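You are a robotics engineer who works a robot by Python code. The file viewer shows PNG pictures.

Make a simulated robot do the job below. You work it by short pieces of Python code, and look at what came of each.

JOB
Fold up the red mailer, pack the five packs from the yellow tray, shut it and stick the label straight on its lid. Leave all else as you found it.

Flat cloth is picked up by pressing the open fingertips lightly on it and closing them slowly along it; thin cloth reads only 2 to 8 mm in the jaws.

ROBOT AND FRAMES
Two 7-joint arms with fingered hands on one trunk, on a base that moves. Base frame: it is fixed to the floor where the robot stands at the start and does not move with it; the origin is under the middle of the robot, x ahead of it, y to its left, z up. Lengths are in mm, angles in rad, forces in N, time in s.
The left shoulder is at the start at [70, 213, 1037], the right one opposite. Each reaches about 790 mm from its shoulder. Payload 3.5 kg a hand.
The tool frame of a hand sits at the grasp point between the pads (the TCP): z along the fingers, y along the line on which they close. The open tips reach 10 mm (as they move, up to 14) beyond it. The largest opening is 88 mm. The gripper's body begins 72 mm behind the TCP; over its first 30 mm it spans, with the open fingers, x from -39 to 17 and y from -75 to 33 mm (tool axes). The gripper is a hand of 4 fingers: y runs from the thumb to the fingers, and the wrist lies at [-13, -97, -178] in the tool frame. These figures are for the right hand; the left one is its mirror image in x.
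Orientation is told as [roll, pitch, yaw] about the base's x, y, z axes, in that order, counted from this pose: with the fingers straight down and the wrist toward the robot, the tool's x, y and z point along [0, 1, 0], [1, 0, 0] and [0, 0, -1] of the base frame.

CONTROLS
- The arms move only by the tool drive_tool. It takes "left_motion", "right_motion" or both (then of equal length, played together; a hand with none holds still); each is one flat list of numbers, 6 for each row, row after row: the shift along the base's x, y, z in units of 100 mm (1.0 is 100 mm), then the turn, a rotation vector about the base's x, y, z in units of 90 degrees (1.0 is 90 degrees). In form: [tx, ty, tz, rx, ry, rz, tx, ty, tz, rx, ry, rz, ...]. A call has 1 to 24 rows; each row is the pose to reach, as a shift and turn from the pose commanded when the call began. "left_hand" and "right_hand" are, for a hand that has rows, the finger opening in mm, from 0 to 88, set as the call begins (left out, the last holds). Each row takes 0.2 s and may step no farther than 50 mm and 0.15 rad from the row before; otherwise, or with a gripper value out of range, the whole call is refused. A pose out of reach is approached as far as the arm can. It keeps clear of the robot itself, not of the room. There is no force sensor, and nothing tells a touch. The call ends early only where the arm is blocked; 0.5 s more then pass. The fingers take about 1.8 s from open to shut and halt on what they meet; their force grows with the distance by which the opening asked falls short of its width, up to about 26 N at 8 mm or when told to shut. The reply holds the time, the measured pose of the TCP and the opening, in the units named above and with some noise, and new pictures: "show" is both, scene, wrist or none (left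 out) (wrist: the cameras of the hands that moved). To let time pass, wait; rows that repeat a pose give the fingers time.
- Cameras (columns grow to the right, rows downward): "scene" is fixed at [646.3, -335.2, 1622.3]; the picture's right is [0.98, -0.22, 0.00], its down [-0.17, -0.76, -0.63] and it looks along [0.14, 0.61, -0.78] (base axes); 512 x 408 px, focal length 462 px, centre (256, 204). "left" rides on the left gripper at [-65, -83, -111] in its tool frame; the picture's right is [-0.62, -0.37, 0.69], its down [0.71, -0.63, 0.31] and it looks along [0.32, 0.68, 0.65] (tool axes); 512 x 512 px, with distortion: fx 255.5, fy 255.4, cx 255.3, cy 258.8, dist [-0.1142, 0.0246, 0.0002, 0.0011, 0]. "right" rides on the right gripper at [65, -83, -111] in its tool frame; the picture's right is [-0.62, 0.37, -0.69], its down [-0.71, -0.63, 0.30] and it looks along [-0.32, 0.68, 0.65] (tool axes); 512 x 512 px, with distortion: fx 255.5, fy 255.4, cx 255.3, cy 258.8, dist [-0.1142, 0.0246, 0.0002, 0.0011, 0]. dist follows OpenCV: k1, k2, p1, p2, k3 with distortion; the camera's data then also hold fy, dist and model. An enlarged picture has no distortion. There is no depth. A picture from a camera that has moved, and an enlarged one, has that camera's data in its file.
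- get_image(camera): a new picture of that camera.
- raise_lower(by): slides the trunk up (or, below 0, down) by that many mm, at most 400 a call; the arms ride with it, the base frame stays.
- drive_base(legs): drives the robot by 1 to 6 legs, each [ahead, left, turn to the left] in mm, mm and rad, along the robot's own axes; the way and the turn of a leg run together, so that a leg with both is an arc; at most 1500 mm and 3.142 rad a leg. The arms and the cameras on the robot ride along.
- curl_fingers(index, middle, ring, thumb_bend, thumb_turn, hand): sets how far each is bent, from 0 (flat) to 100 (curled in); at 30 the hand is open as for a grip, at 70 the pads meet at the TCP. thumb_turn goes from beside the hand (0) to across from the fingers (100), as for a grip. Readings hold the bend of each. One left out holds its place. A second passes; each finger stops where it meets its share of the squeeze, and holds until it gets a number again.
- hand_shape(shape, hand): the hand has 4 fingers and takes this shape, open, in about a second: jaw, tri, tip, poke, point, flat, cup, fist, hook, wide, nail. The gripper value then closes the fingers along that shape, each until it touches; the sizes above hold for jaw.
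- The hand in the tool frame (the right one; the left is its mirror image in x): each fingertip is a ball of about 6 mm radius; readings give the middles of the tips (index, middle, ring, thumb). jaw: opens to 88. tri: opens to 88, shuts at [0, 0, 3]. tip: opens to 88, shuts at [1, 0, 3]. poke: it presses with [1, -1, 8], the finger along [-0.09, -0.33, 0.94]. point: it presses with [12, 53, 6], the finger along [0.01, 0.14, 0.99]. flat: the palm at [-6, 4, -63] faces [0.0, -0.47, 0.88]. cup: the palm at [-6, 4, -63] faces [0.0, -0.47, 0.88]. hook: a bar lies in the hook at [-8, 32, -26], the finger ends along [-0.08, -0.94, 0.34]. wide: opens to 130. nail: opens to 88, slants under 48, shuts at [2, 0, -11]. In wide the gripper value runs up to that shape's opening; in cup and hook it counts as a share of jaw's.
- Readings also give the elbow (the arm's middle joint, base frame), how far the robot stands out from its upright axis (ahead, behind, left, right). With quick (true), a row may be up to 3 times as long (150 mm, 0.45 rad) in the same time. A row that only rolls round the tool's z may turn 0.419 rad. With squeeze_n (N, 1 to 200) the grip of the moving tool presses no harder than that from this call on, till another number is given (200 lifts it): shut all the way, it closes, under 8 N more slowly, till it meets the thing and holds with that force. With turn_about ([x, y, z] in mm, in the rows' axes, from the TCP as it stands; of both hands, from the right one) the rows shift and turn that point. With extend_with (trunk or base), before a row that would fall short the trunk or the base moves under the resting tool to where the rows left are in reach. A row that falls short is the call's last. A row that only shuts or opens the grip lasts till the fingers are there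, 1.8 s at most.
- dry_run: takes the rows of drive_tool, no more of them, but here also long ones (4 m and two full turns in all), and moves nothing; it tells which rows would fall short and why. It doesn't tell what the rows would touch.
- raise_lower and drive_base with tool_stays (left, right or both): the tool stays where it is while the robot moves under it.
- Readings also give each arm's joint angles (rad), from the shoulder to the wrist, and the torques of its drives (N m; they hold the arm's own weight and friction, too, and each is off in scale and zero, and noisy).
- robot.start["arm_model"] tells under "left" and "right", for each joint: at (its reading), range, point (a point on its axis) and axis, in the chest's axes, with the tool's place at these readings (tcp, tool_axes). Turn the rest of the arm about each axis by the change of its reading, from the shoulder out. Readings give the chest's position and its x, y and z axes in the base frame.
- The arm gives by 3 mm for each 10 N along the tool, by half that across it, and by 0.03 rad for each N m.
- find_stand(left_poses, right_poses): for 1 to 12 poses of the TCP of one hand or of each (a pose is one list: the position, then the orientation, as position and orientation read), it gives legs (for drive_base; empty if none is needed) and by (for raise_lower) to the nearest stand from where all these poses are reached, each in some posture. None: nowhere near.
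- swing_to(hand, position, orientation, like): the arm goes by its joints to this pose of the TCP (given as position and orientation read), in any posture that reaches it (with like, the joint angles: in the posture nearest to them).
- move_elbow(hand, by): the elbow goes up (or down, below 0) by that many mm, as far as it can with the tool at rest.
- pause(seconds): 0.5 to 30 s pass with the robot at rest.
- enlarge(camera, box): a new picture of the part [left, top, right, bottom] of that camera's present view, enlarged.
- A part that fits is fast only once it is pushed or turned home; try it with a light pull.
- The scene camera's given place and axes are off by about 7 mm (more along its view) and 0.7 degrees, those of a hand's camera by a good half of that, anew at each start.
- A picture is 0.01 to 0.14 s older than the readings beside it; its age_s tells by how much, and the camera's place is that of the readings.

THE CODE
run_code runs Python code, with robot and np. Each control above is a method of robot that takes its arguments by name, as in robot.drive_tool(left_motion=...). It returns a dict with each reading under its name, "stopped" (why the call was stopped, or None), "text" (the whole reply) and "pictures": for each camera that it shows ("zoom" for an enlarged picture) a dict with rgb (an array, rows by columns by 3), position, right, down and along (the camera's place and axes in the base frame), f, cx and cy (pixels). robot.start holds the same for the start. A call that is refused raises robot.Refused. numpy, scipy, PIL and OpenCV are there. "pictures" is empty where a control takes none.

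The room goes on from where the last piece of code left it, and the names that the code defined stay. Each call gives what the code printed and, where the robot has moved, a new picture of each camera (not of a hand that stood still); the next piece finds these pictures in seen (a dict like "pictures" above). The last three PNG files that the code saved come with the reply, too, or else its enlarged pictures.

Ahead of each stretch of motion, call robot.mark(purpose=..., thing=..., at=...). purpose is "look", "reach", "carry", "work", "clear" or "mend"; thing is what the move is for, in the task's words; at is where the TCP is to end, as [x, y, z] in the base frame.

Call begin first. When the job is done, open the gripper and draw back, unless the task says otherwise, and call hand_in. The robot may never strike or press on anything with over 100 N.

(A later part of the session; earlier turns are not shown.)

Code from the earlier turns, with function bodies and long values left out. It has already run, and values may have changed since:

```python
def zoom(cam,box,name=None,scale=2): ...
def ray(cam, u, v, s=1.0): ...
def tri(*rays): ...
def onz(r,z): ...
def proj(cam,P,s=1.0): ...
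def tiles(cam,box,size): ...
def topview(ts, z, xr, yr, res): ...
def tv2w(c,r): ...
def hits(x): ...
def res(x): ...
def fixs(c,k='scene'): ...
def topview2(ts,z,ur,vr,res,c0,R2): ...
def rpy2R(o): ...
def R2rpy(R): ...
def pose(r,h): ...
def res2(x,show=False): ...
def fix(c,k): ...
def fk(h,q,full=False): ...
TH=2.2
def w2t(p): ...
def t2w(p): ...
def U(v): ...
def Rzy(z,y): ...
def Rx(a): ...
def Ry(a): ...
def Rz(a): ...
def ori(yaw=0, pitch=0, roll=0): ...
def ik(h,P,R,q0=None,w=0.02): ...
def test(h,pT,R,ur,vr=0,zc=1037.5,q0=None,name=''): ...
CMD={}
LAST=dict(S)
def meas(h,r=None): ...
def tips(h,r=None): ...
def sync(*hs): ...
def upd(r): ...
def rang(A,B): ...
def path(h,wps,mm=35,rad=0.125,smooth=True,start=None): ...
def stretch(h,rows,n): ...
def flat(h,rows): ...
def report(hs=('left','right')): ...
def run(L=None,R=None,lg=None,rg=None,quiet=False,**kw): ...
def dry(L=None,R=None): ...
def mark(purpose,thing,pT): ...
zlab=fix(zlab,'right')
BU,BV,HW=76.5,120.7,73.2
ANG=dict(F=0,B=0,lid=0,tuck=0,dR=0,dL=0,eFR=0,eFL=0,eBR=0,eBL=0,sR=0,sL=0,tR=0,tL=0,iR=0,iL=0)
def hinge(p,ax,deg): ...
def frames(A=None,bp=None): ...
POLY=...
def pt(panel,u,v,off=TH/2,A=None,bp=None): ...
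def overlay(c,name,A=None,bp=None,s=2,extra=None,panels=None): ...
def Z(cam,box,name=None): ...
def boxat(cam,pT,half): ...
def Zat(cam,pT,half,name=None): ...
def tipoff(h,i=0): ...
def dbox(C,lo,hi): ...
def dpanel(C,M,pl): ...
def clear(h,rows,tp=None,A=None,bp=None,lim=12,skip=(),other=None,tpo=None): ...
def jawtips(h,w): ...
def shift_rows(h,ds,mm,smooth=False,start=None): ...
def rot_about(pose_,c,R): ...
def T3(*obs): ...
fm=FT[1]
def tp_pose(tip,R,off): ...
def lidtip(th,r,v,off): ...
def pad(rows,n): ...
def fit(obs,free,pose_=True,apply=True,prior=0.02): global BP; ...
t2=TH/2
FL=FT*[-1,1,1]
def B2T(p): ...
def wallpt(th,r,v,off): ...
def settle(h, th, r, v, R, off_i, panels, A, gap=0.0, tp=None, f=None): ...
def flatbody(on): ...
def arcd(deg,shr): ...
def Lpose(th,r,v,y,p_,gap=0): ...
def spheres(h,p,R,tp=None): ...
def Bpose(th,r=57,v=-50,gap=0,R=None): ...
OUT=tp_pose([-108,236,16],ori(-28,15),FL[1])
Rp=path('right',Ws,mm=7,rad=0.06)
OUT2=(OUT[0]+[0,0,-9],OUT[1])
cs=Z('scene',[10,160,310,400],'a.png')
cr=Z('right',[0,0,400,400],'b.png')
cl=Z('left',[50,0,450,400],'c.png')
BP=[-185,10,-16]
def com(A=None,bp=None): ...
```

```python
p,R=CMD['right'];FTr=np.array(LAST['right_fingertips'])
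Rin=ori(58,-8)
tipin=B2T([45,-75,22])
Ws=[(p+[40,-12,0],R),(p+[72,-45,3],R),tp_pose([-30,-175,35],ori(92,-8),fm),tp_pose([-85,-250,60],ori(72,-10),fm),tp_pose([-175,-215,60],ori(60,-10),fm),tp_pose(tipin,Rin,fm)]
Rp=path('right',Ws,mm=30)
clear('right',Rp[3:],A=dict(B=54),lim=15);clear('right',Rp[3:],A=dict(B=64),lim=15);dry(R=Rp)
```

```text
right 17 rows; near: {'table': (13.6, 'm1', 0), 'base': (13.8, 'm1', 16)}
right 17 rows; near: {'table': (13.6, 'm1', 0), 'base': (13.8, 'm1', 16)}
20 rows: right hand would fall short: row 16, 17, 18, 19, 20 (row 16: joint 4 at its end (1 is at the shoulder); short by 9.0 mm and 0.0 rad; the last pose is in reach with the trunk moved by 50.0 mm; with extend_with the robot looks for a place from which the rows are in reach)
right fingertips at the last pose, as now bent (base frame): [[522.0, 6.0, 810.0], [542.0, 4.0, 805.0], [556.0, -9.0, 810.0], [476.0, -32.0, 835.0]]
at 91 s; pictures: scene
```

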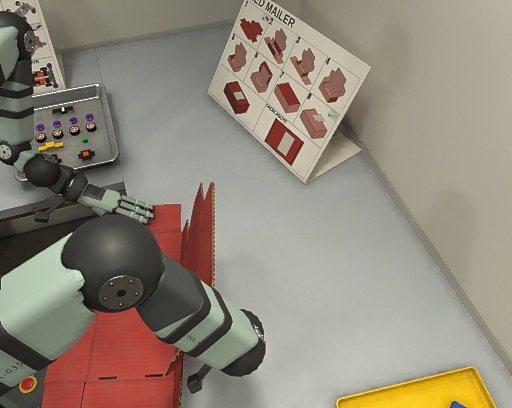

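```python
Rin=ori(74,-4);tipin=B2T([42,-80,20])
Ws=[(p+[40,-12,0],R),(p+[72,-45,3],R),tp_pose([-30,-175,35],ori(92,-8),fm),tp_pose([-90,-245,55],ori(80,-10),fm),tp_pose([-165,-215,50],ori(75,-8),fm),tp_pose(tipin,Rin,fm)]
Rp=path('right',Ws,mm=30)
clear('right',Rp[3:],A=dict(B=54),lim=15);clear('right',Rp[3:],A=dict(B=64),lim=15);dry(R=Rp)
OUT3=(OUT2[0]+[0,0,-4],OUT2[1])
mark('mend','red mailer',Rp[-1][0])
k=9
run(L=pad([OUT3],k+1),R=[CMD['right']]+Rp[:k]);Rrest=Rp[k:]
cs=Z('scene',[10,120,310,400]);overlay(cs,'a.png',A=dict(B=55))
```

```text
right 16 rows; near: {'table': (13.4, 'm1', 0), 'eBR': (13.6, 'r1', 12), 'base': (11.8, 'm1', 15)}
right 16 rows; near: {'table': (13.4, 'm1', 0), 'eBR': (5.6, 'r1', 12), 'B': (14.5, 'r1', 14), 'base': (11.8, 'm1', 15)}
19 rows: every row is in reach
right fingertips at the last pose, as now bent (base frame): [[519.0, -5.0, 808.0], [539.0, 0.0, 803.0], [555.0, -10.0, 808.0], [485.0, -56.0, 829.0]]
left p [-185.2  266.1  -34.5] err [-0.8 -0.4 -0.3] aerr 0.8 w 80.7 q [1.69, 1.06, -0.2, 2.25, -1.11, 0.32, -2.1]
   tips [[-126.5, 224.1, 7.6], [-109.0, 236.3, 6.0], [-106.6, 255.5, 8.6], [-169.8, 220.2, 17.3]] bend [0.0, 0.0, 0.0, 70.0, 0.0]
right p [ -64.1 -303.5   45. ] err [1.7 0.4 0.1] aerr 0.1 w 48.8 q [2.1, 0.21, -0.54, 1.71, -0.92, -0.45, -1.59]
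   tips [[-68.8, -220.4, 52.2], [-49.8, -214.3, 45.8], [-32.7, -221.4, 52.6], [-96.7, -270.2, 77.5]] bend [0.0, 0.0, 0.0, 100.0, 28.0]
at 93 s; pictures: scene, right, left, a.png
```

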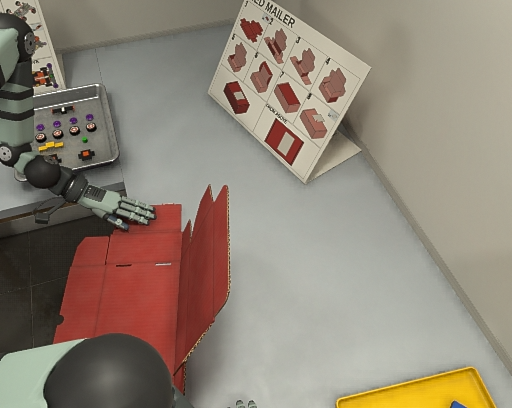

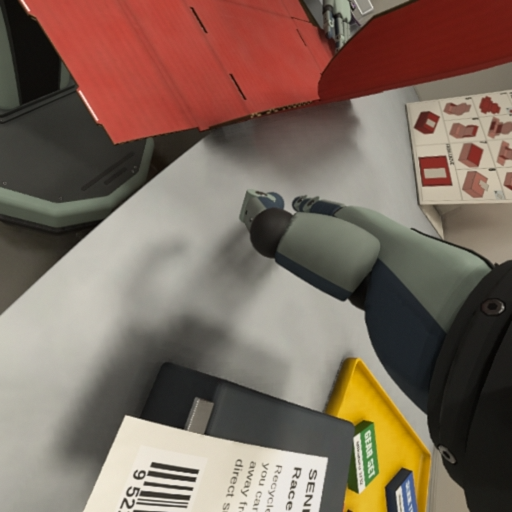

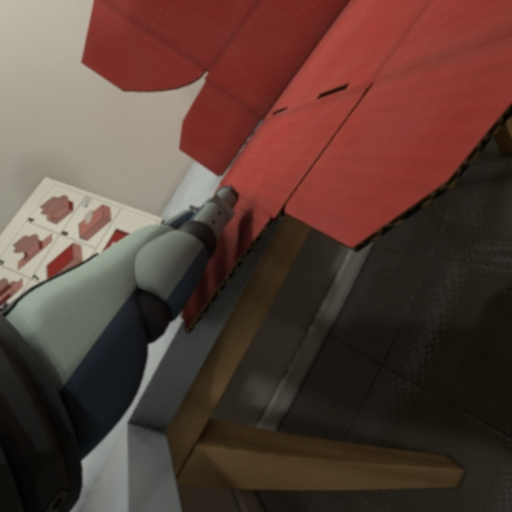

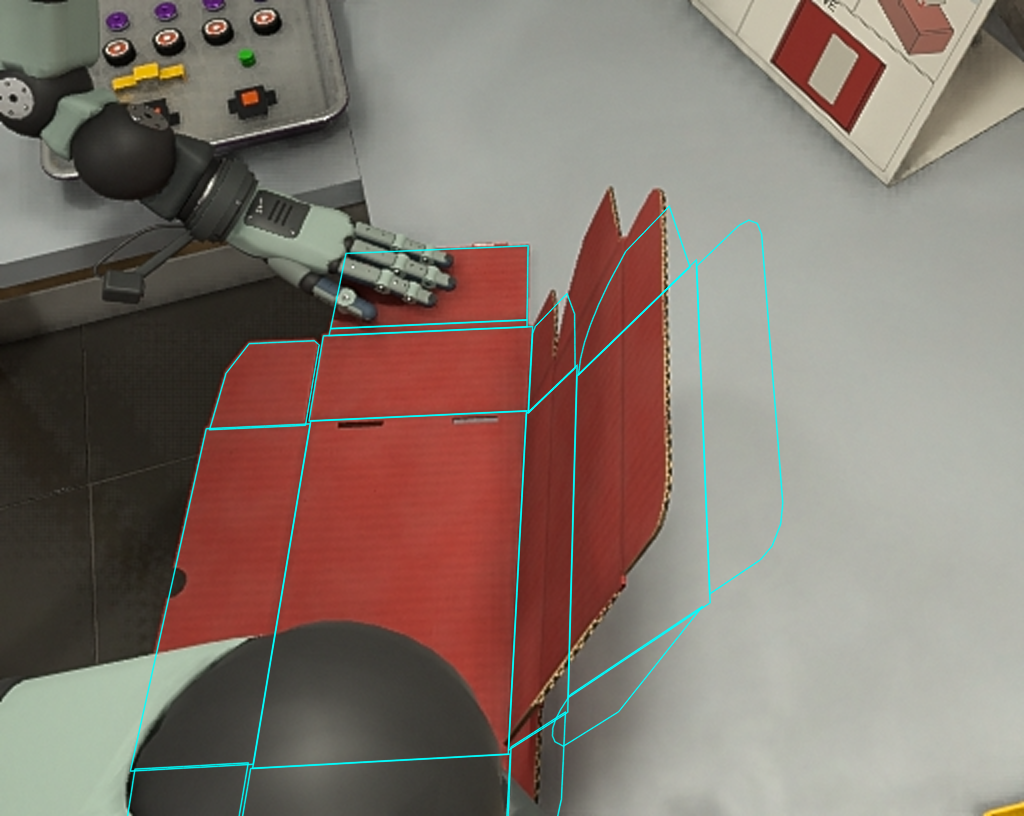

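```python
ANG.update(B=68)
fit([(cs,('base',-40.5,114.2),(360,424),t2),(cs,('base',40.5,114.2),(476,420),t2),(cs,('iL',70.8,271.6),(529,245),t2),(cs,('dL',270,173),(611,187)),(cs,('eBL',131.7,190),(553,290)),(cs,('lid',298.7,-109.8),(623,588)),(cs,('lid',298.7,109.8),(622,238)),(cs,('eFL',-131.7,190),(249,343),t2),(cs,('F',-149.5,-118.3),(133,770),t2)],['B','lid'])
clab2=Z('right',[60,330,380,512],'b.png')
Ws=[tp_pose([-95,-248,55],ori(80,-10),fm),tp_pose([-178,-215,50],ori(75,-8),fm),tp_pose(B2T([38,-80,20]),Rin,fm)]
Rp=path('right',Ws,mm=30)
clear('right',Rp,lim=15)
piv=np.array([-115,235,0.])
end=Rp[-1];gap=16
rot=[rot_about((end[0]+Rz(BP[2])@[gap,0,-4],end[1]),piv,Rz(a)) for a in (0,5,10,15.6)]
rot=[(p_,Rin) for p_,_ in [tp_pose(q[0]+q[1]@fm,Rin,fm) for q in rot]]
for g in np.arange(0,40,2.):
    C,rr,N=spheres('right',end[0]+Rz(BP[2])@[g,0,-4],end[1]);d=dpanel(C,frames()['B'],POLY['B'])-rr
    if d.min()<0: print(g,N[d.argmin()]);break
```

```text
base -40.5 114.2 1.3;   base 40.5 114.2 0.1;   iL 70.8 271.6 0.6;   dL 270 173 0.9;   eBL 131.7 190 0.6;   lid 298.7 -109.8 0.4;   lid 298.7 109.8 0.6;   eFL -131.7 190 0.4;   F -149.5 -118.3 0.9;
pose [-184.2   14.5  -15.5] {'B': 66.6, 'lid': 2.2}
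right 11 rows; near: {'eBR': (14.9, 'r1', 7), 'base': (11.8, 'm1', 10)}
24.0 r1
at 93 s; pictures: b.png
```

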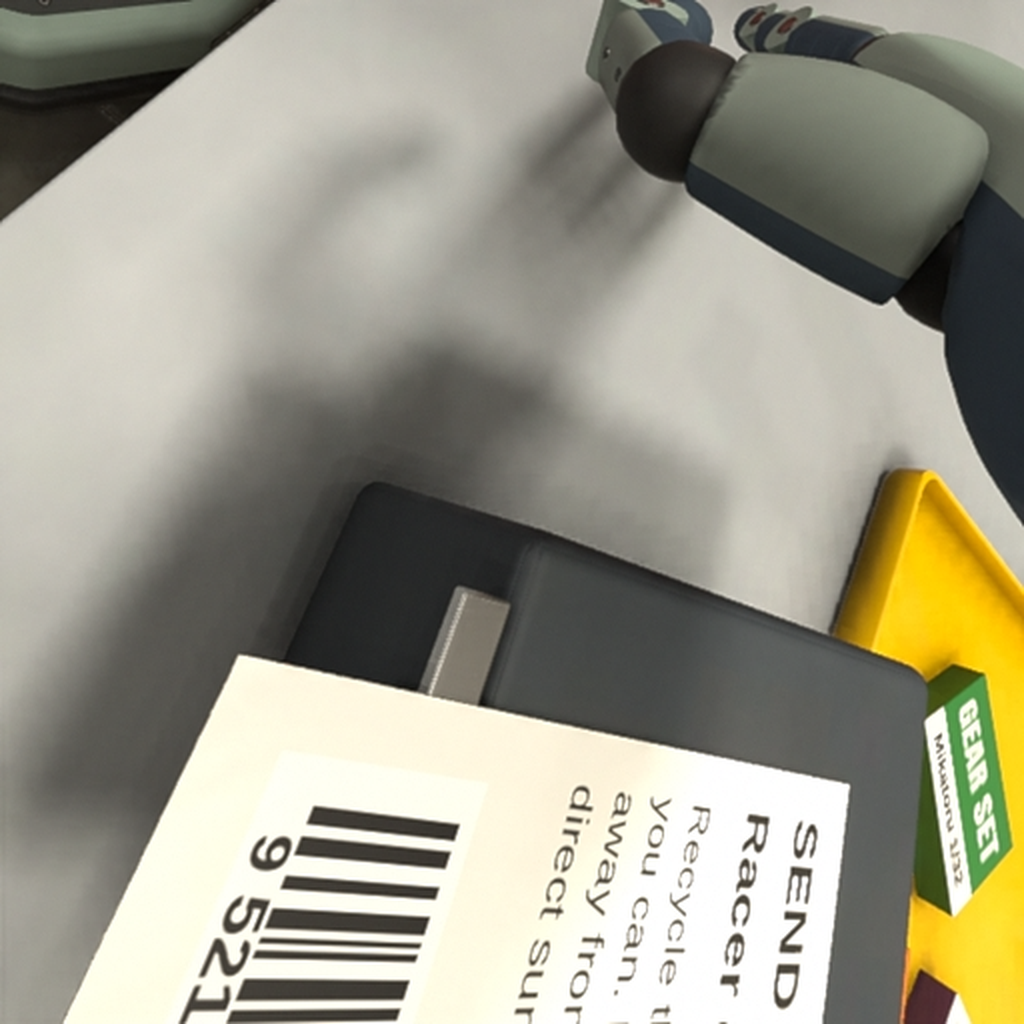

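```python
print(T3((zlab,(527,177)),(clab2,(849,784))),T3((zlab,(445,856)),(clab2,(239,656))))
gap=24
rot=[rot_about((end[0]+Rz(BP[2])@[gap,0,-4],end[1]),piv,Rz(a)) for a in (0,5,10,15.5)]
rot=[tp_pose(q[0]+q[1]@FTr[2],ori(74+a*0.4,-4),FTr[2]) for q,a in zip(rot,(0,5,10,15.5))]
Rp2=path('right',rot,mm=13,start=Rp[-1]);dry(R=Rp+Rp2)
mark('mend','red mailer',Rp2[-1][0])
run(R=Rp+Rp2)
cs=Z('scene',[40,120,340,400]);overlay(cs,'a.png',bp=[-120,5,0]);cr=Z('right',[0,0,400,400]);overlay(cr,'b.png',bp=[-120,5,0])
```

```text
(array([  10.9, -359.5,   79.5]), [1.2, 1.2]) (array([ -98.4, -382.9,   78.3]), [1.9, 1.9])
21 rows: every row is in reach
right fingertips at the last pose, as now bent (base frame): [[625.0, 5.0, 804.0], [645.0, 12.0, 799.0], [662.0, 4.0, 804.0], [597.0, -48.0, 825.0]]
right p [ -81.8 -158.5    7.8] err [1.7 1.4 0.4] aerr 0.5 w 48.7 q [2.04, -0.01, -0.3, 1.92, -0.84, -0.08, -1.43]
   tips [[-76.8, -76.4, 22.1], [-57.2, -72.0, 16.2], [-41.0, -80.7, 22.5], [-110.6, -124.5, 43.1]] bend [0.0, 0.0, 0.0, 100.0, 28.0]
at 99 s; pictures: scene, right, left, a.png, b.png
```

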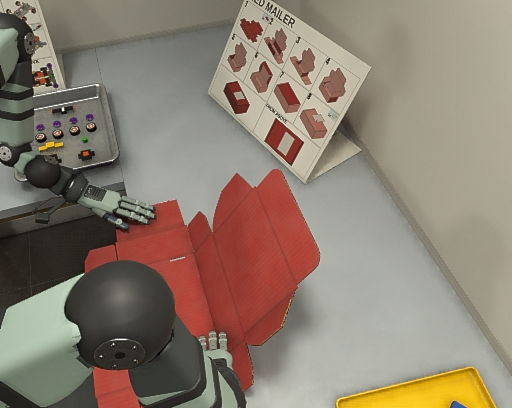

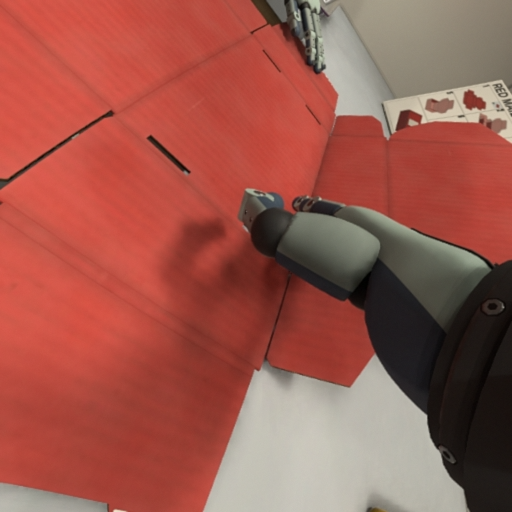

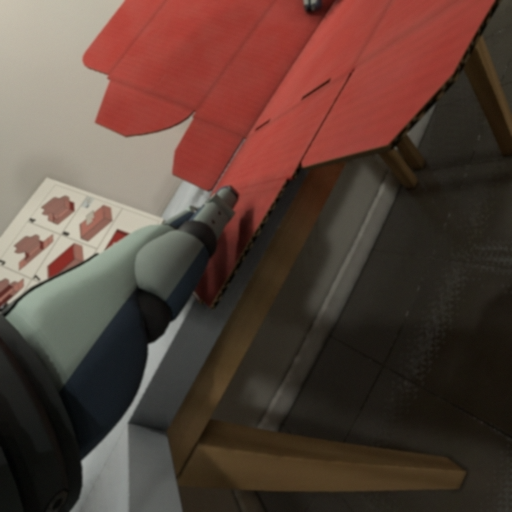

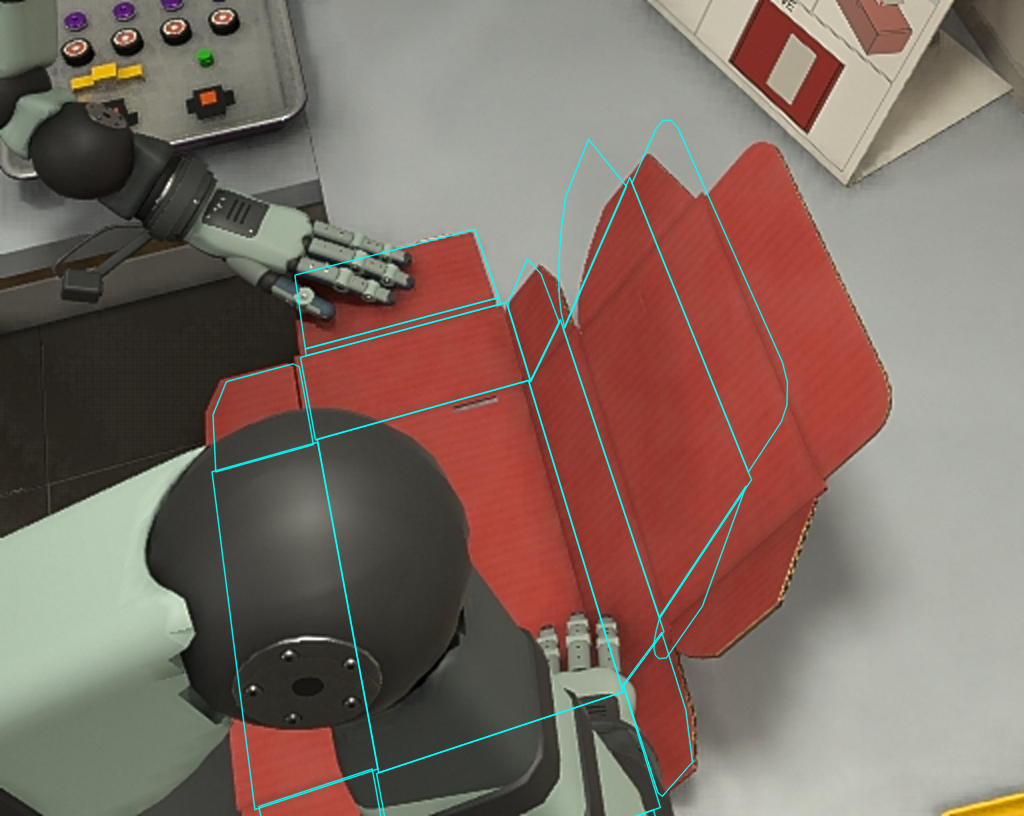

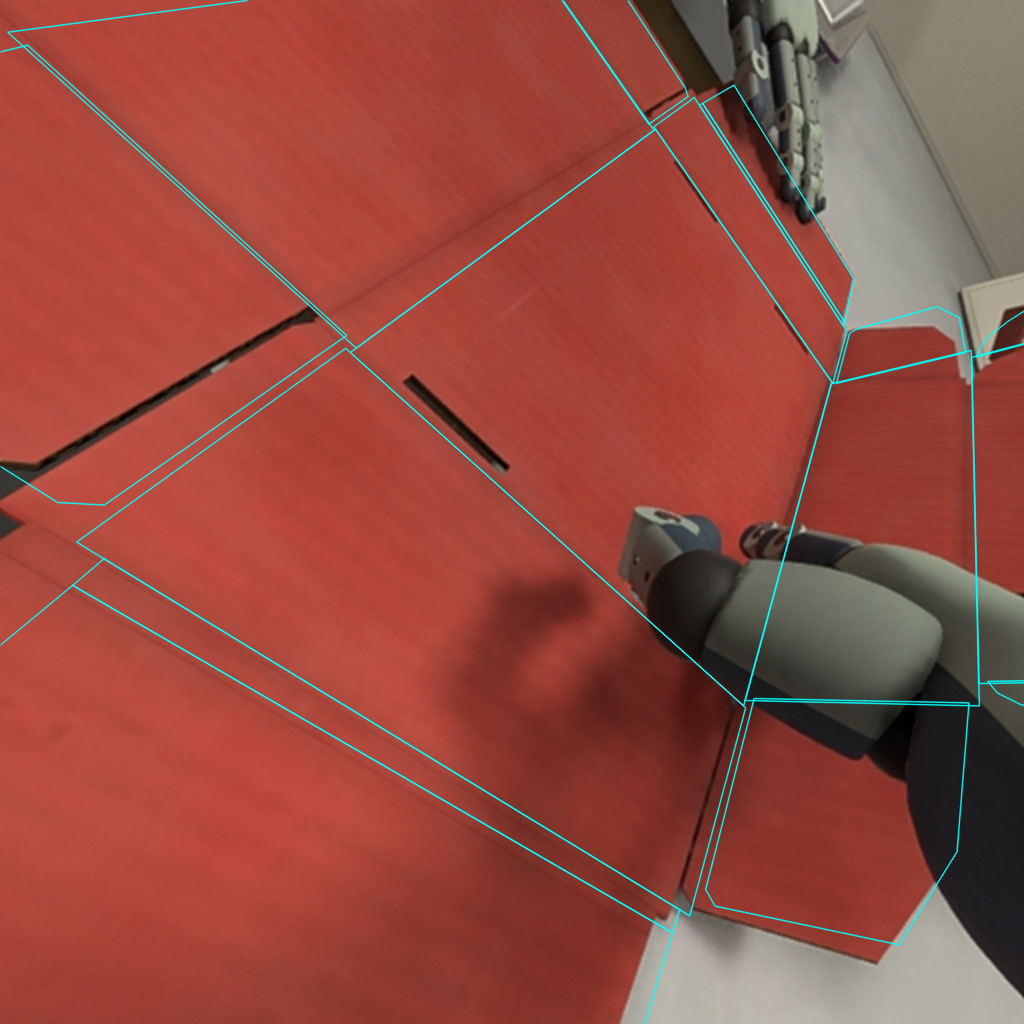

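```python
pr_,Rr_=CMD['right'];pl_,Rl_=CMD['left']
Rp=path('right',[(pr_+[-14,-3,6],Rr_),(pr_+[-22,-10,45],ori(68,0))],mm=18)
Lp=path('left',[(pl_+[0,0,20],Rl_),tp_pose([-60,215,75],ori(-45,0),FL[1])],mm=22)
clear('left',Lp,lim=15,skip=('table','iL'));clear('right',Rp,lim=10,skip=('base',))
mark('reach','red mailer',[-330,-130,-20])
run(L=Lp,R=Rp)
cs=Z('scene',[40,120,340,400]);overlay(cs,'a.png',bp=[-122,5,0])
r=upd(robot.drive_base(legs=[[-125,0,0]]));print(r['stopped'],w2t(r['chest position']));sync();report()
cs=Z('scene',[40,120,340,400]);overlay(cs,'b.png',bp=[-122,5,0])
```

```text
left 6 rows; near: {}
right 4 rows; near: {'B': (-2.4, 't1', 0), 'lid': (-3.8, 'i0.33', 3), 'dR': (-8.4, 't0.6', 3), 'eBR': (-4.9, 't1', 0)}
left p [-128.1  269.4   59. ] err [ 0.9 -1.9 -1.2] aerr 0.6 w 0.0 q [2.31, 0.39, -0.56, 2.28, -0.83, 0.09, -1.47]
   tips [[-77.0, 205.9, 80.1], [-59.1, 213.0, 75.5], [-49.7, 230.2, 80.8], [-117.8, 212.4, 99.8]] bend [0.0, 0.0, 0.0, 70.0, 0.0]
right p [-104.8 -170.    51.9] err [ 0.8 -0.2 -0.5] aerr 0.2 w 48.7 q [2.2, 0.07, -0.35, 2.16, -0.89, 0.04, -1.43]
   tips [[-83.4, -91.9, 72.2], [-63.1, -91.3, 67.0], [-49.3, -104.3, 72.5], [-127.1, -133.3, 89.0]] bend [0.0, 0.0, 0.0, 100.0, 28.0]
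None [-624.     1.1  351.1]
left p [-261.   271.2   59.8] err [0. 0. 0.] aerr 0.0 w 0.0 q [2.31, 0.39, -0.56, 2.28, -0.83, 0.09, -1.48]
   tips [[-209.9, 207.7, 81.0], [-192.0, 214.8, 76.4], [-182.7, 232.1, 81.7], [-250.8, 214.2, 100.6]] bend [0.0, 0.0, 0.0, 70.0, 0.0]
right p [-236.1 -168.5   53. ] err [0. 0. 0.] aerr 0.0 w 49.1 q [2.2, 0.07, -0.35, 2.16, -0.89, 0.04, -1.44]
   tips [[-215.0, -90.3, 73.3], [-194.7, -89.7, 68.2], [-180.8, -102.7, 73.7], [-259.6, -133.7, 89.7]] bend [0.0, 0.0, 0.0, 100.0, 28.0]
at 102 s; pictures: scene, right, left, a.png, b.png
```

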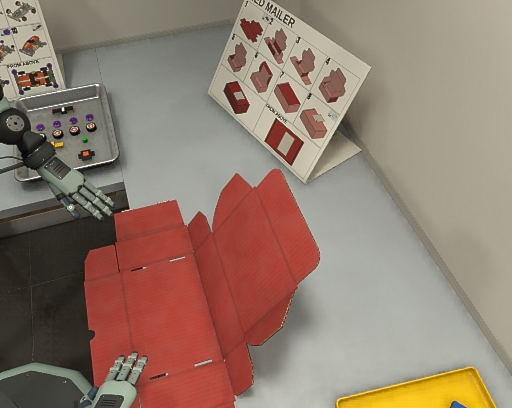

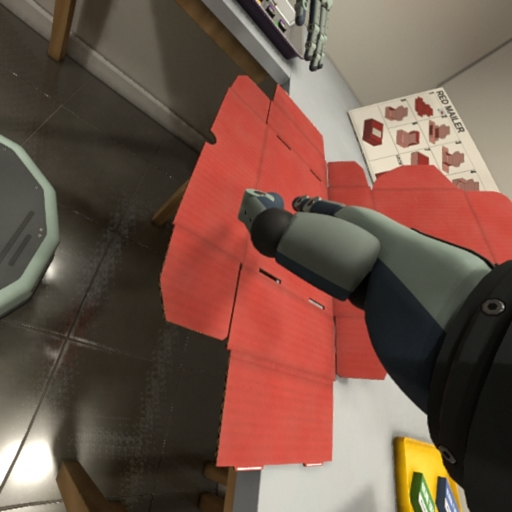

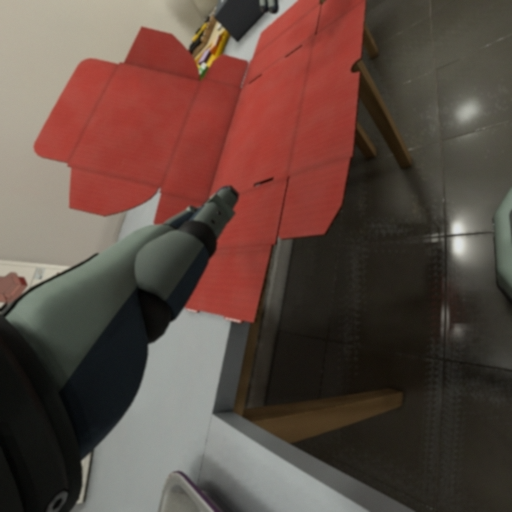

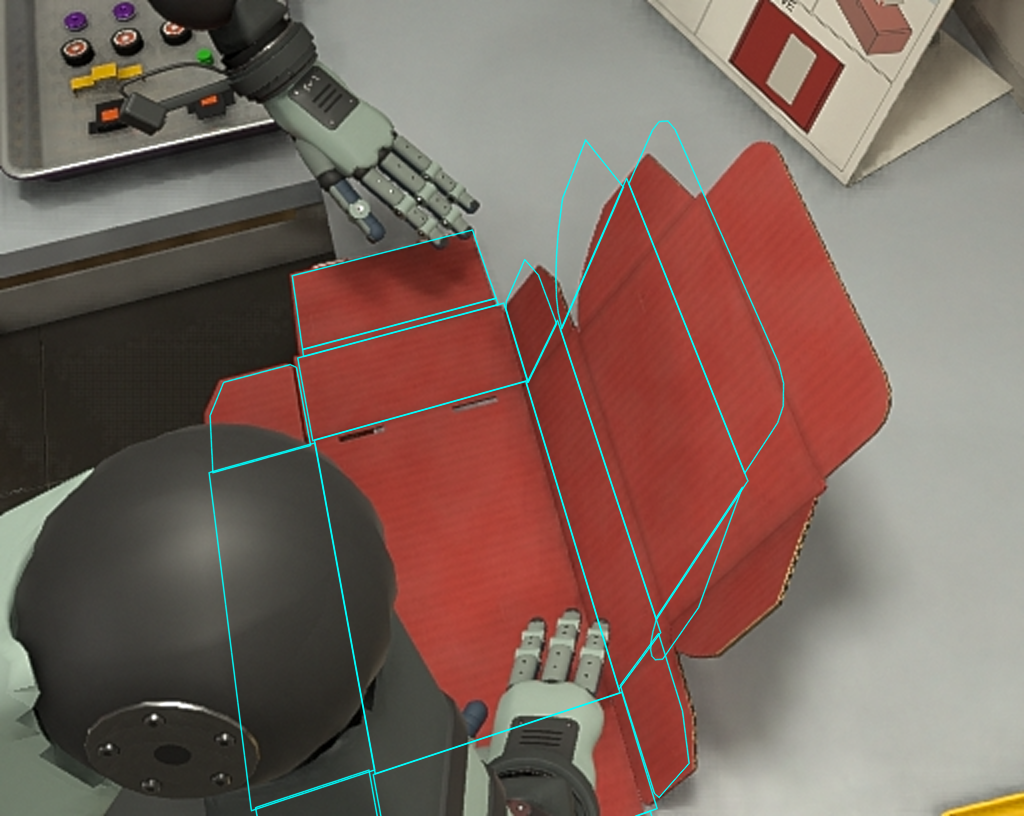

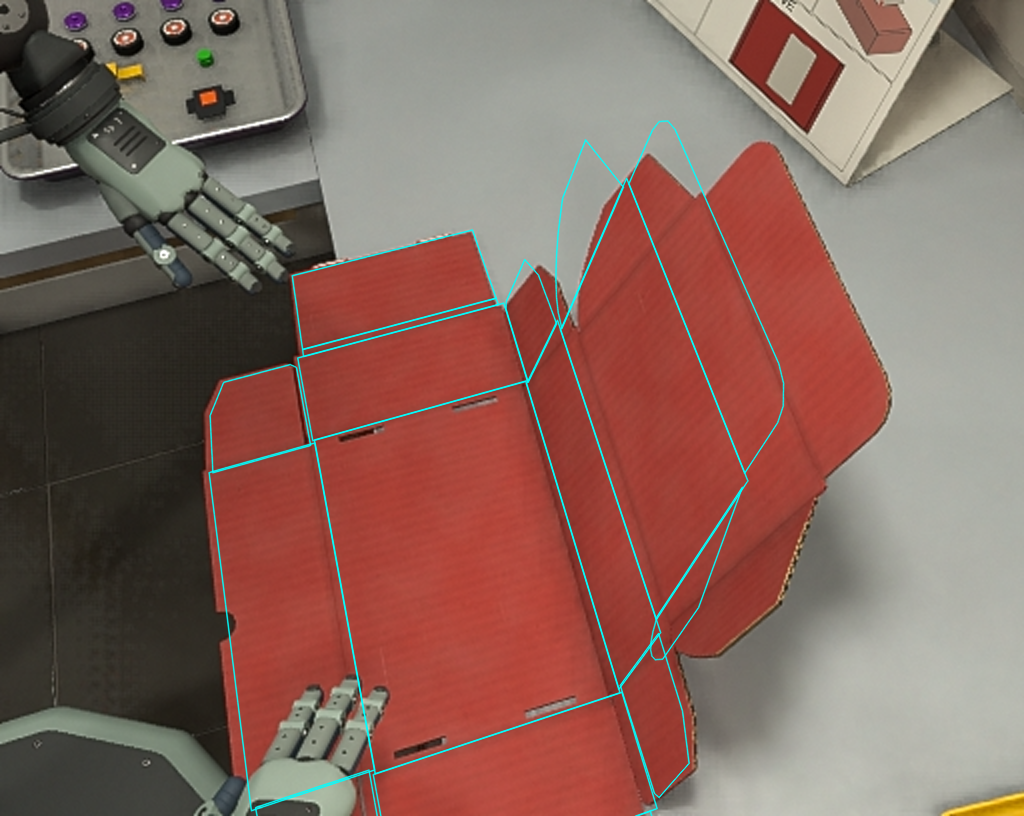

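```python
BP=[-124,5,-0.5];ANG.update(B=55,lid=0)
fit([(cs,('base',-40.5,114.2),(361,434),t2),(cs,('base',40.5,114.2),(475,403),t2),(cs,('base',-40.5,-114.2),(420,747),t2),(cs,('base',40.5,-114.2),(550,706),t2),(cs,('iL',70.8,271.6),(471,232),t2),(cs,('dL',270,173),(648,154)),(cs,('eBL',131.7,190),(539,265)),(cs,('lid',298.7,-109.8),(826,488)),(cs,('lid',298.7,109.8),(702,194)),(cs,('eFL',-131.7,190),(218,380),t2),(cs,('dR',270,-173),(781,604))],['B','lid','F','dR'])
def fwallpt(th,r,v,off):
    a=np.radians(th);return B2T([-BU-r*np.cos(a)-off*np.sin(a),v,TH/2+r*np.sin(a)-off*np.cos(a)])
FTr=np.array(LAST['right_fingertips']);fm=FTr[1]
HL=(B2T([36,30,7.0]),ori(-78,0));tl70=jawtips('left',70)
def Fpose(th,r,v=-35,gap=0):
    y=np.interp(th,[0,60,90,180],[58,52,48,48]);p_=np.interp(th,[0,45,90,130,180],[20,18,10,2,-4])
    return settle('right',th,r,v,ori(y,p_),fm,['F','eFR'],dict(F=th),gap=gap,f=fwallpt)
sched=[(0,58,-35,5),(15,58,-35,0),(30,58,-35,0),(45,58,-35,0),(60,58,-35,0),(75,58,-35,-1),(90,58,-35,-1),(105,58,-35,-2),(120,58,-35,-2),(135,58,-35,-2),(150,58,-35,-2),(162,58,-35,-2),(172,58,-35,-2)]
WF=[];q=None
for s in sched:
    w=Fpose(*s);WF.append(w[0]);print(s[0],w[1:],end=' ');clear('right',[w[0]],A=dict(F=s[0]),lim=10,other=HL,tpo=tl70,skip=('F',))
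    flatbody(False);clear('left',[HL],tp=tl70,A=dict(F=s[0]),lim=12,skip=('base','table'));flatbody(True)
for i in (0,4,8,12): q=test('right',*WF[i],-624,zc=1130)
test('left',*HL,-624,zc=1130);
```

```text
base -40.5 114.2 0.1;   base 40.5 114.2 0.9;   base -40.5 -114.2 0.3;   base 40.5 -114.2 0.3;   iL 70.8 271.6 0.9;   dL 270 173 0.5;   eBL 131.7 190 0.5;   lid 298.7 -109.8 0.5;   lid 298.7 109.8 0.3;   eFL -131.7 190 0.4;   dR 270 -173 0.1;
pose [-127.3    4.1   -0.8] {'B': 51.8, 'lid': 1.7, 'F': 1.6, 'dR': 32.5}
0 (np.float64(30.0), 'F', 'k3') right 1 rows; near: {'eFR': (7.5, 'k3', 0)}
left 1 rows; near: {'B': (3.9, 'r1', 0)}
15 (np.float64(19.0), 'F', 'r0.33') right 1 rows; near: {}
left 1 rows; near: {'B': (3.9, 'r1', 0)}
30 (np.float64(15.0), 'F', 'r0.8') right 1 rows; near: {}
left 1 rows; near: {'B': (3.9, 'r1', 0)}
45 (np.float64(16.0), 'F', 'r1') right 1 rows; near: {}
left 1 rows; near: {'B': (3.9, 'r1', 0)}
60 (np.float64(16.5), 'F', 'r1') right 1 rows; near: {}
left 1 rows; near: {'B': (3.9, 'r1', 0)}
75 (np.float64(15.5), 'F', 'r1') right 1 rows; near: {}
left 1 rows; near: {'B': (3.9, 'r1', 0)}
90 (np.float64(14.0), 'F', 'r1') right 1 rows; near: {}
left 1 rows; near: {'B': (3.9, 'r1', 0)}
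105 (np.float64(12.0), 'F', 'r1') right 1 rows; near: {}
left 1 rows; near: {'B': (3.9, 'r1', 0)}
120 (np.float64(10.0), 'F', 'r1') right 1 rows; near: {}
left 1 rows; near: {'B': (3.9, 'r1', 0)}
135 (np.float64(7.5), 'F', 'r1') right 1 rows; near: {}
left 1 rows; near: {'B': (3.9, 'r1', 0)}
150 (np.float64(5.0), 'F', 'm1') right 1 rows; near: {}
left 1 rows; near: {'B': (3.9, 'r1', 0)}
162 (np.float64(5.0), 'F', 'm1') right 1 rows; near: {}
left 1 rows; near: {'B': (3.9, 'r1', 0)}
172 (np.float64(5.0), 'F', 'm1') right 1 rows; near: {'table': (8.1, 'm1', 0), 'base': (5.9, 'm1', 0)}
left 1 rows; near: {'B': (3.9, 'r1', 0)}
           e0.0 a0.0 m0.43 [1.4, 0.59, 0.2, 2.08, -0.97, 0.36, -2.13] elb [-317.1 -373.1  278.9] wr [-381.  -226.    60.9]
           e0.0 a0.0 m0.11 [1.71, 0.6, 0.14, 2.4, -0.86, 0.59, -2.04] elb [-309.1 -376.2  356.1] wr [-381.2 -206.3  151.3]
           e0.0 a0.0 m0.18 [2.13, 0.23, 0.13, 2.33, -0.42, 0.56, -1.17] elb [-298.  -276.6  479.1] wr [-312.5 -178.4  206.1]
           e0.0 a0.0 m0.40 [2.08, 0.14, 0.2, 2.11, -0.23, 0.39, -0.96] elb [-287.2 -249.8  466.9] wr [-262.9 -164.2  186.8]
           e0.0 a0.0 m0.39 [1.86, -0.01, 0.15, 1.33, -0.51, -0.32, -1.1] elb [-266.1  206.2  407.1] wr [-98.7 130.8 184.9]
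at 102 s; pictures: none, as the robot has not moved
```

```python
sched=[(0,58,-35,5),(15,58,-35,0),(30,58,-35,0),(45,57,-35,0),(60,56,-35,0),(75,55,-35,-1),(90,54,-35,-1),(105,52,-35,-2),(120,51,-35,-2),(135,50,-35,-2),(150,51,-35,-2),(162,52,-35,-2),(173,53,-35,-2)]
WF=[Fpose(*s)[0] for s in sched]
HL=(B2T([33,30,6.0]),ori(-78,0))
mark('reach','red mailer',HL[0])
upd(robot.hand_shape(shape='jaw',hand='left'))
Lp=path('left',[(HL[0]+[-25,40,55],ori(-70,0)),(HL[0]+[0,0,16],HL[1])],mm=35)
w0=WF[0];t0_=w0[0]+w0[1]@fm
Rp=path('right',[tp_pose([-290,-85,45],ori(62,8),fm),tp_pose([-305,-70,-15],ori(59,17),fm),tp_pose(t0_+[-18,-18,-2],w0[1],fm),w0],mm=28)
flatbody(False);clear('left',Lp,tp=tl70,lim=10);flatbody(True);clear('right',Rp,lim=12);dry(L=Lp,R=Rp)
```

```text
left 9 rows; near: {}
right 10 rows; near: {'F': (6.4, 'k3', 9), 'eFR': (8.8, 'k3', 9)}
10 rows: every row is in reach
left fingertips at the last pose, as now bent (base frame): [[611.0, 65.0, 801.0], [625.0, 69.0, 800.0], [638.0, 72.0, 803.0], [580.0, 159.0, 801.0]]
right fingertips at the last pose, as now bent (base frame): [[418.0, 33.0, 754.0], [439.0, 33.0, 753.0], [452.0, 18.0, 754.0], [371.0, -9.0, 751.0]]
at 103 s; pictures: scene, left
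```

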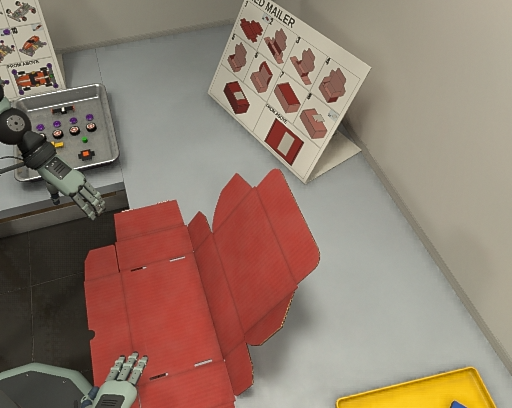

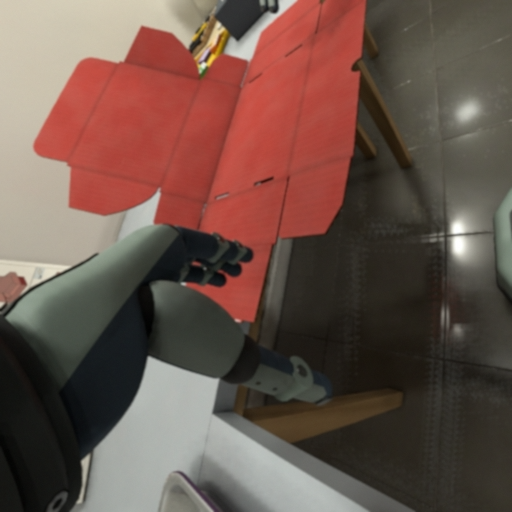

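```python
Lp2=path('left',[HL],start=Lp[-1],mm=6)
n=len(Rp)
run(L=stretch('left',Lp,n-1)+Lp2[:1],R=Rp,lg=70,quiet=True)
run(L=Lp2[1:]);print(LAST['left_joint torques'])
Rp=path('right',WF[1:8],mm=16)
mark('work','red mailer',Rp[-1][0])
run(R=Rp);print(LAST['right_joint torques'],LAST['right_fingertips'])
cs=Z('scene',[40,120,340,400]);overlay(cs,'a.png',A=dict(F=103))
```

```text
left p [-91.3  33.5  10.2] err [ 2.5 -0.2  4.2] aerr 0.7 w 67.2 q [1.88, -0.09, 0.01, 1.34, -0.66, -0.25, -1.01]
   tips [[-87.7, -7.7, 6.8], [-73.9, -3.7, 8.8], [-60.2, -2.8, 11.5], [-100.1, 74.2, 7.5]] bend [38.0, 39.0, 38.0, 41.0, 98.0]
[13.32, -0.33, 0.1, -2.25, 0.42, -0.22, 0.03]
right p [-268.6  -87.5   26.9] err [-1.9  0.4 -2. ] aerr 0.8 w 48.8 q [2.05, 0.2, 0.03, 2.38, -0.67, 0.65, -1.36]
   tips [[-224.0, -23.2, 56.1], [-205.2, -28.3, 51.0], [-202.5, -48.4, 47.9], [-280.6, -48.8, 66.6]] bend [0.0, 1.0, 8.0, 100.0, 28.0]
[13.74, 0.37, 3.53, -1.59, -2.5, 0.92, 0.1] [[9.6, 80.5, -20.0], [-7.9, 88.5, -14.1], [-23.3, 75.1, -12.7], [35.0, 25.3, -36.7]]
at 111 s; pictures: scene, right, left, a.png
```

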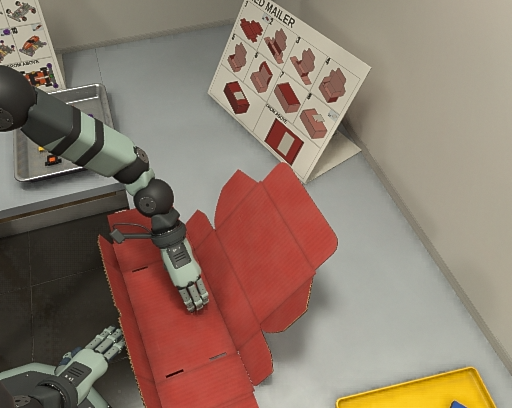

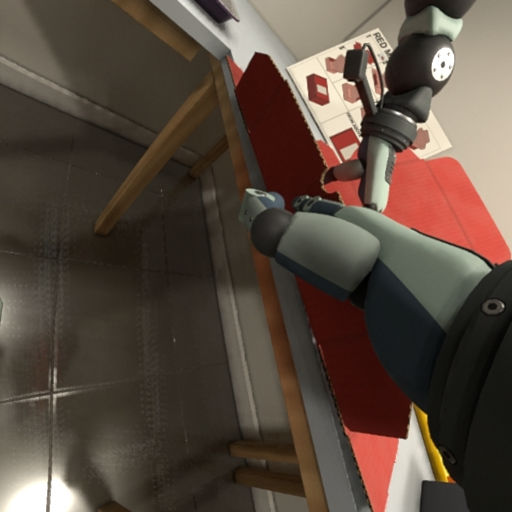

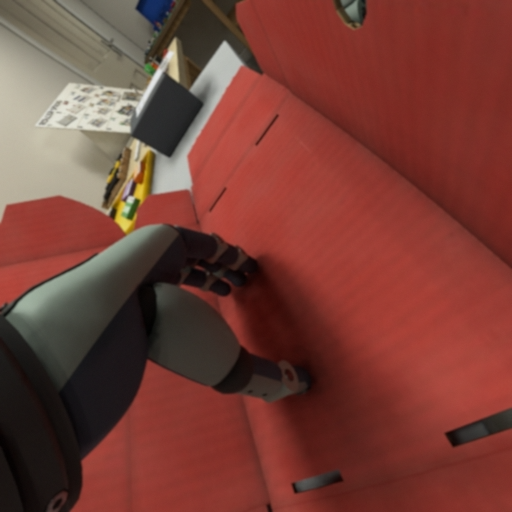

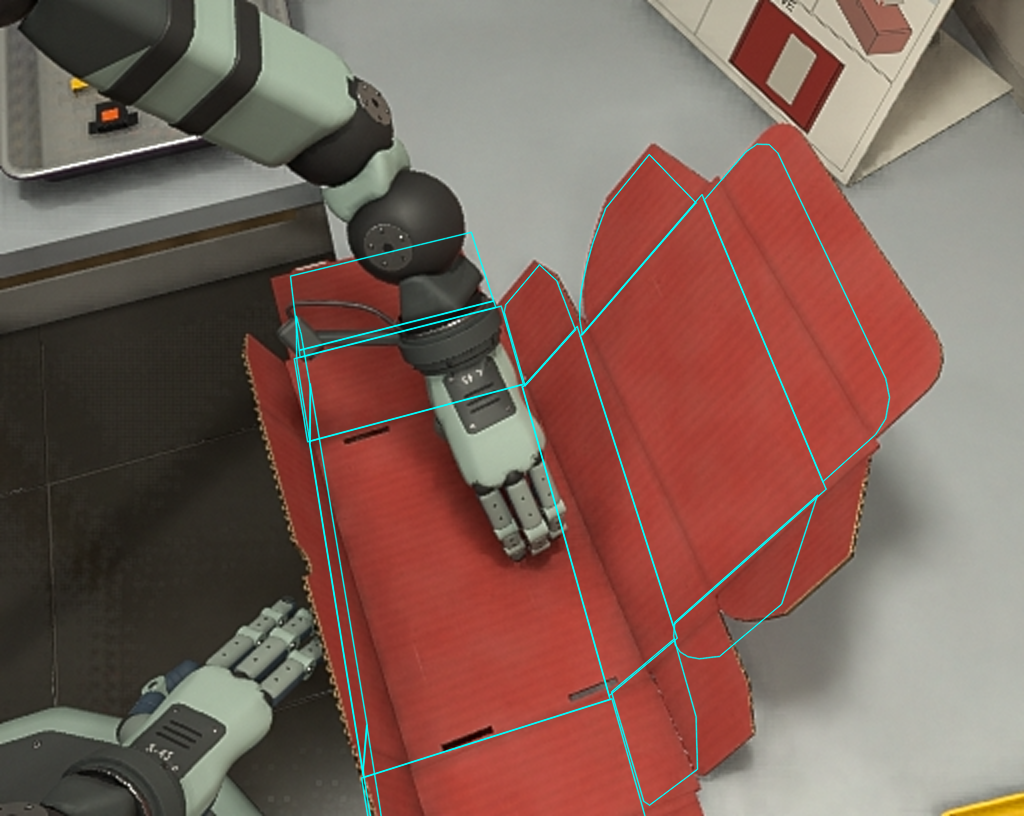

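```python
_fr=frames
def frames(A=None,bp=None):
    A=dict(ANG,**(A or {}));F=_fr(A,bp);tl_=A.get('tilt',0)
    if tl_:
        M=F['base']@hinge((BU,0),(0,1,0),tl_)@np.linalg.inv(F['base']);F={k:M@v for k,v in F.items()}
    return F
ANG['tilt']=0
cl=Z('left',[100,0,512,412],'a.png');cr=Z('right',[150,20,512,512],'b.png')
BP=[-110,10,7];ANG.update(F=70)
fit([(cs,('base',-40.5,114.2),(366,435),t2),(cs,('base',-40.5,-114.2),(467,738),t2),(cs,('base',40.5,-114.2),(593,689),t2),(cs,('iL',-70.8,271.6),(272,279),t2),(cs,('dL',270,173),(653,144)),(cs,('eBL',131.7,190),(535,262)),(cs,('lid',298.7,-109.8),(880,445)),(cs,('lid',298.7,109.8),(716,177)),(cs,('eFL',-131.7,190),(246,335)),(cs,('dR',270,-173),(854,555))],['B','lid','F','tilt'])
report(['left']);print(LAST['left_joint torques'])
```

```text
base -40.5 114.2 0.2;   base -40.5 -114.2 0.7;   base 40.5 -114.2 0.8;   iL -70.8 271.6 1.7;   dL 270 173 0.7;   eBL 131.7 190 1.4;   lid 298.7 -109.8 1.1;   lid 298.7 109.8 0.8;   eFL -131.7 190 1.0;   dR 270 -173 0.7;
pose [-111.3   -0.     5.5] {'B': 51.9, 'lid': 2.5, 'F': 66.3, 'tilt': 5.6}
left p [-88.8  32.3  15. ] err [ 5.  -1.4  9. ] aerr 0.5 w 68.7 q [1.89, -0.1, 0.01, 1.33, -0.66, -0.26, -1.0]
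   tips [[-85.0, -7.9, 12.2], [-71.8, -4.9, 11.8], [-57.7, -4.0, 15.8], [-94.5, 72.0, 12.9]] bend [38.0, 39.0, 38.0, 39.0, 100.0]
[8.02, -0.66, -0.92, 0.7, 0.83, -1.15, -0.05]
at 111 s; pictures: a.png, b.png
```

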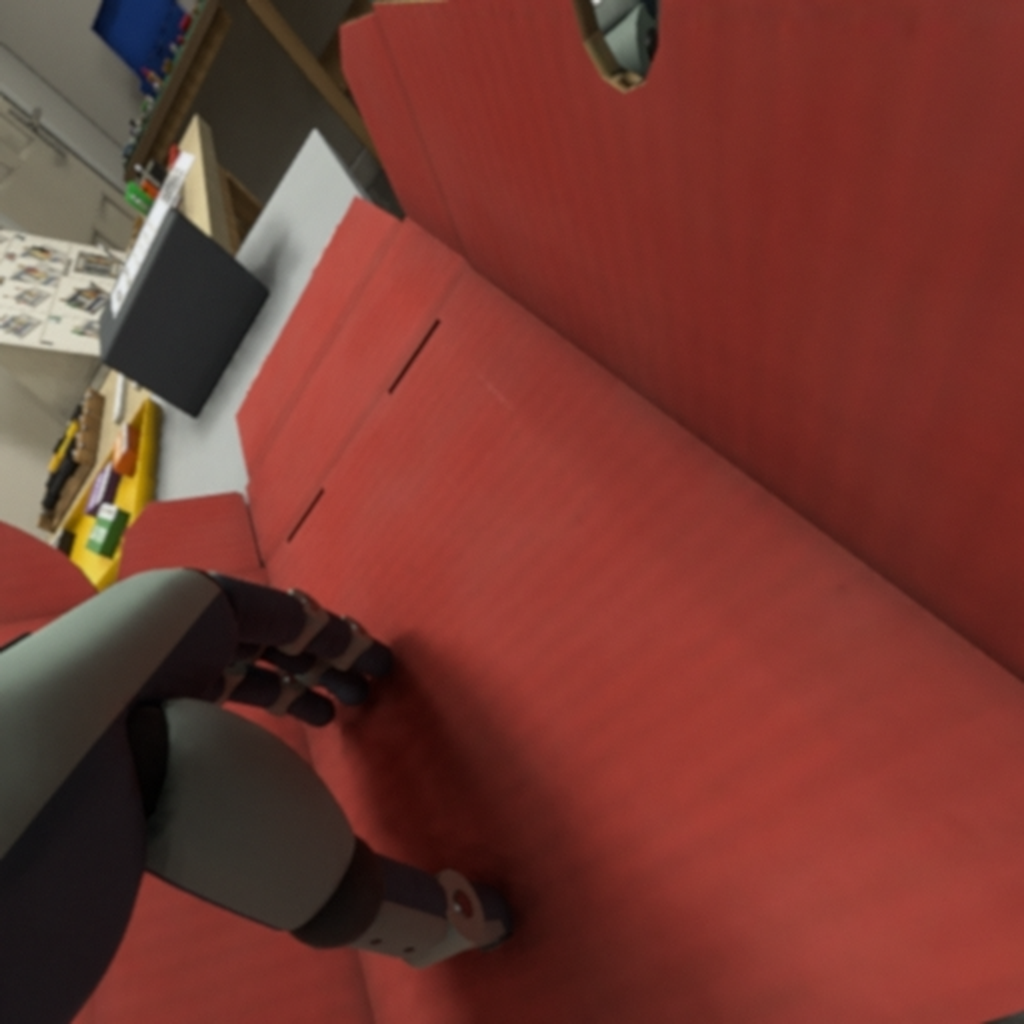

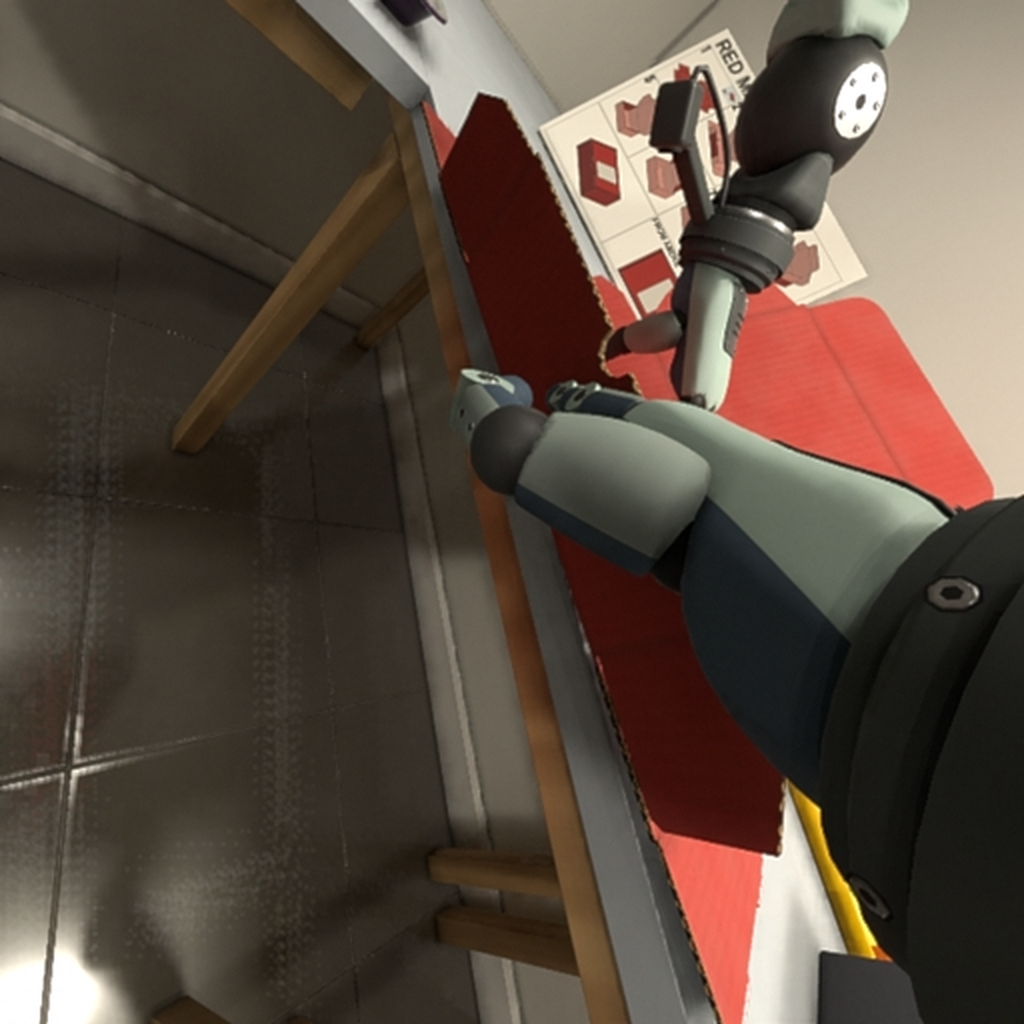

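```python
ANG['tilt']=0
Ws=[Fpose(55,48,-20,0)[0],Fpose(40,58,-15,2)[0],Fpose(25,62,-12,3)[0]]
Rp=path('right',Ws,mm=13)
HL=(HL[0]+[0,0,-3],HL[1])
mark('mend','red mailer',Rp[-1][0])
run(L=path('left',[HL]),R=Rp);print(LAST['left_joint torques'],LAST['right_joint torques'])
cs=Z('scene',[40,120,340,400]);overlay(cs,'a.png',A=dict(F=40));cl=Z('left',[100,0,512,412]);overlay(cl,'b.png',A=dict(F=40))
```

```text
left p [-88.7  32.4  10. ] err [ 5.1 -1.3  7. ] aerr 0.6 w 67.7 q [1.88, -0.09, 0.01, 1.32, -0.66, -0.26, -1.01]
   tips [[-85.6, -6.3, 5.8], [-72.3, -5.7, 7.2], [-57.8, -4.1, 11.1], [-94.1, 72.1, 7.6]] bend [40.0, 39.0, 38.0, 40.0, 100.0]
right p [-299.2  -84.   -25.4] err [-0.3  1.  -0.5] aerr 0.4 w 48.8 q [1.59, 0.46, 0.05, 2.24, -1.09, 0.48, -2.07]
   tips [[-267.5, -21.4, 19.8], [-246.7, -23.9, 18.8], [-236.1, -41.2, 20.2], [-321.1, -54.5, 17.7]] bend [0.0, 0.0, 0.0, 100.0, 28.0]
[9.53, -0.55, -0.64, -0.38, 0.92, -0.65, 0.04] [9.77, 0.69, 1.91, 2.62, -1.14, -0.32, 0.02]
at 113 s; pictures: scene, right, left, a.png, b.png
```

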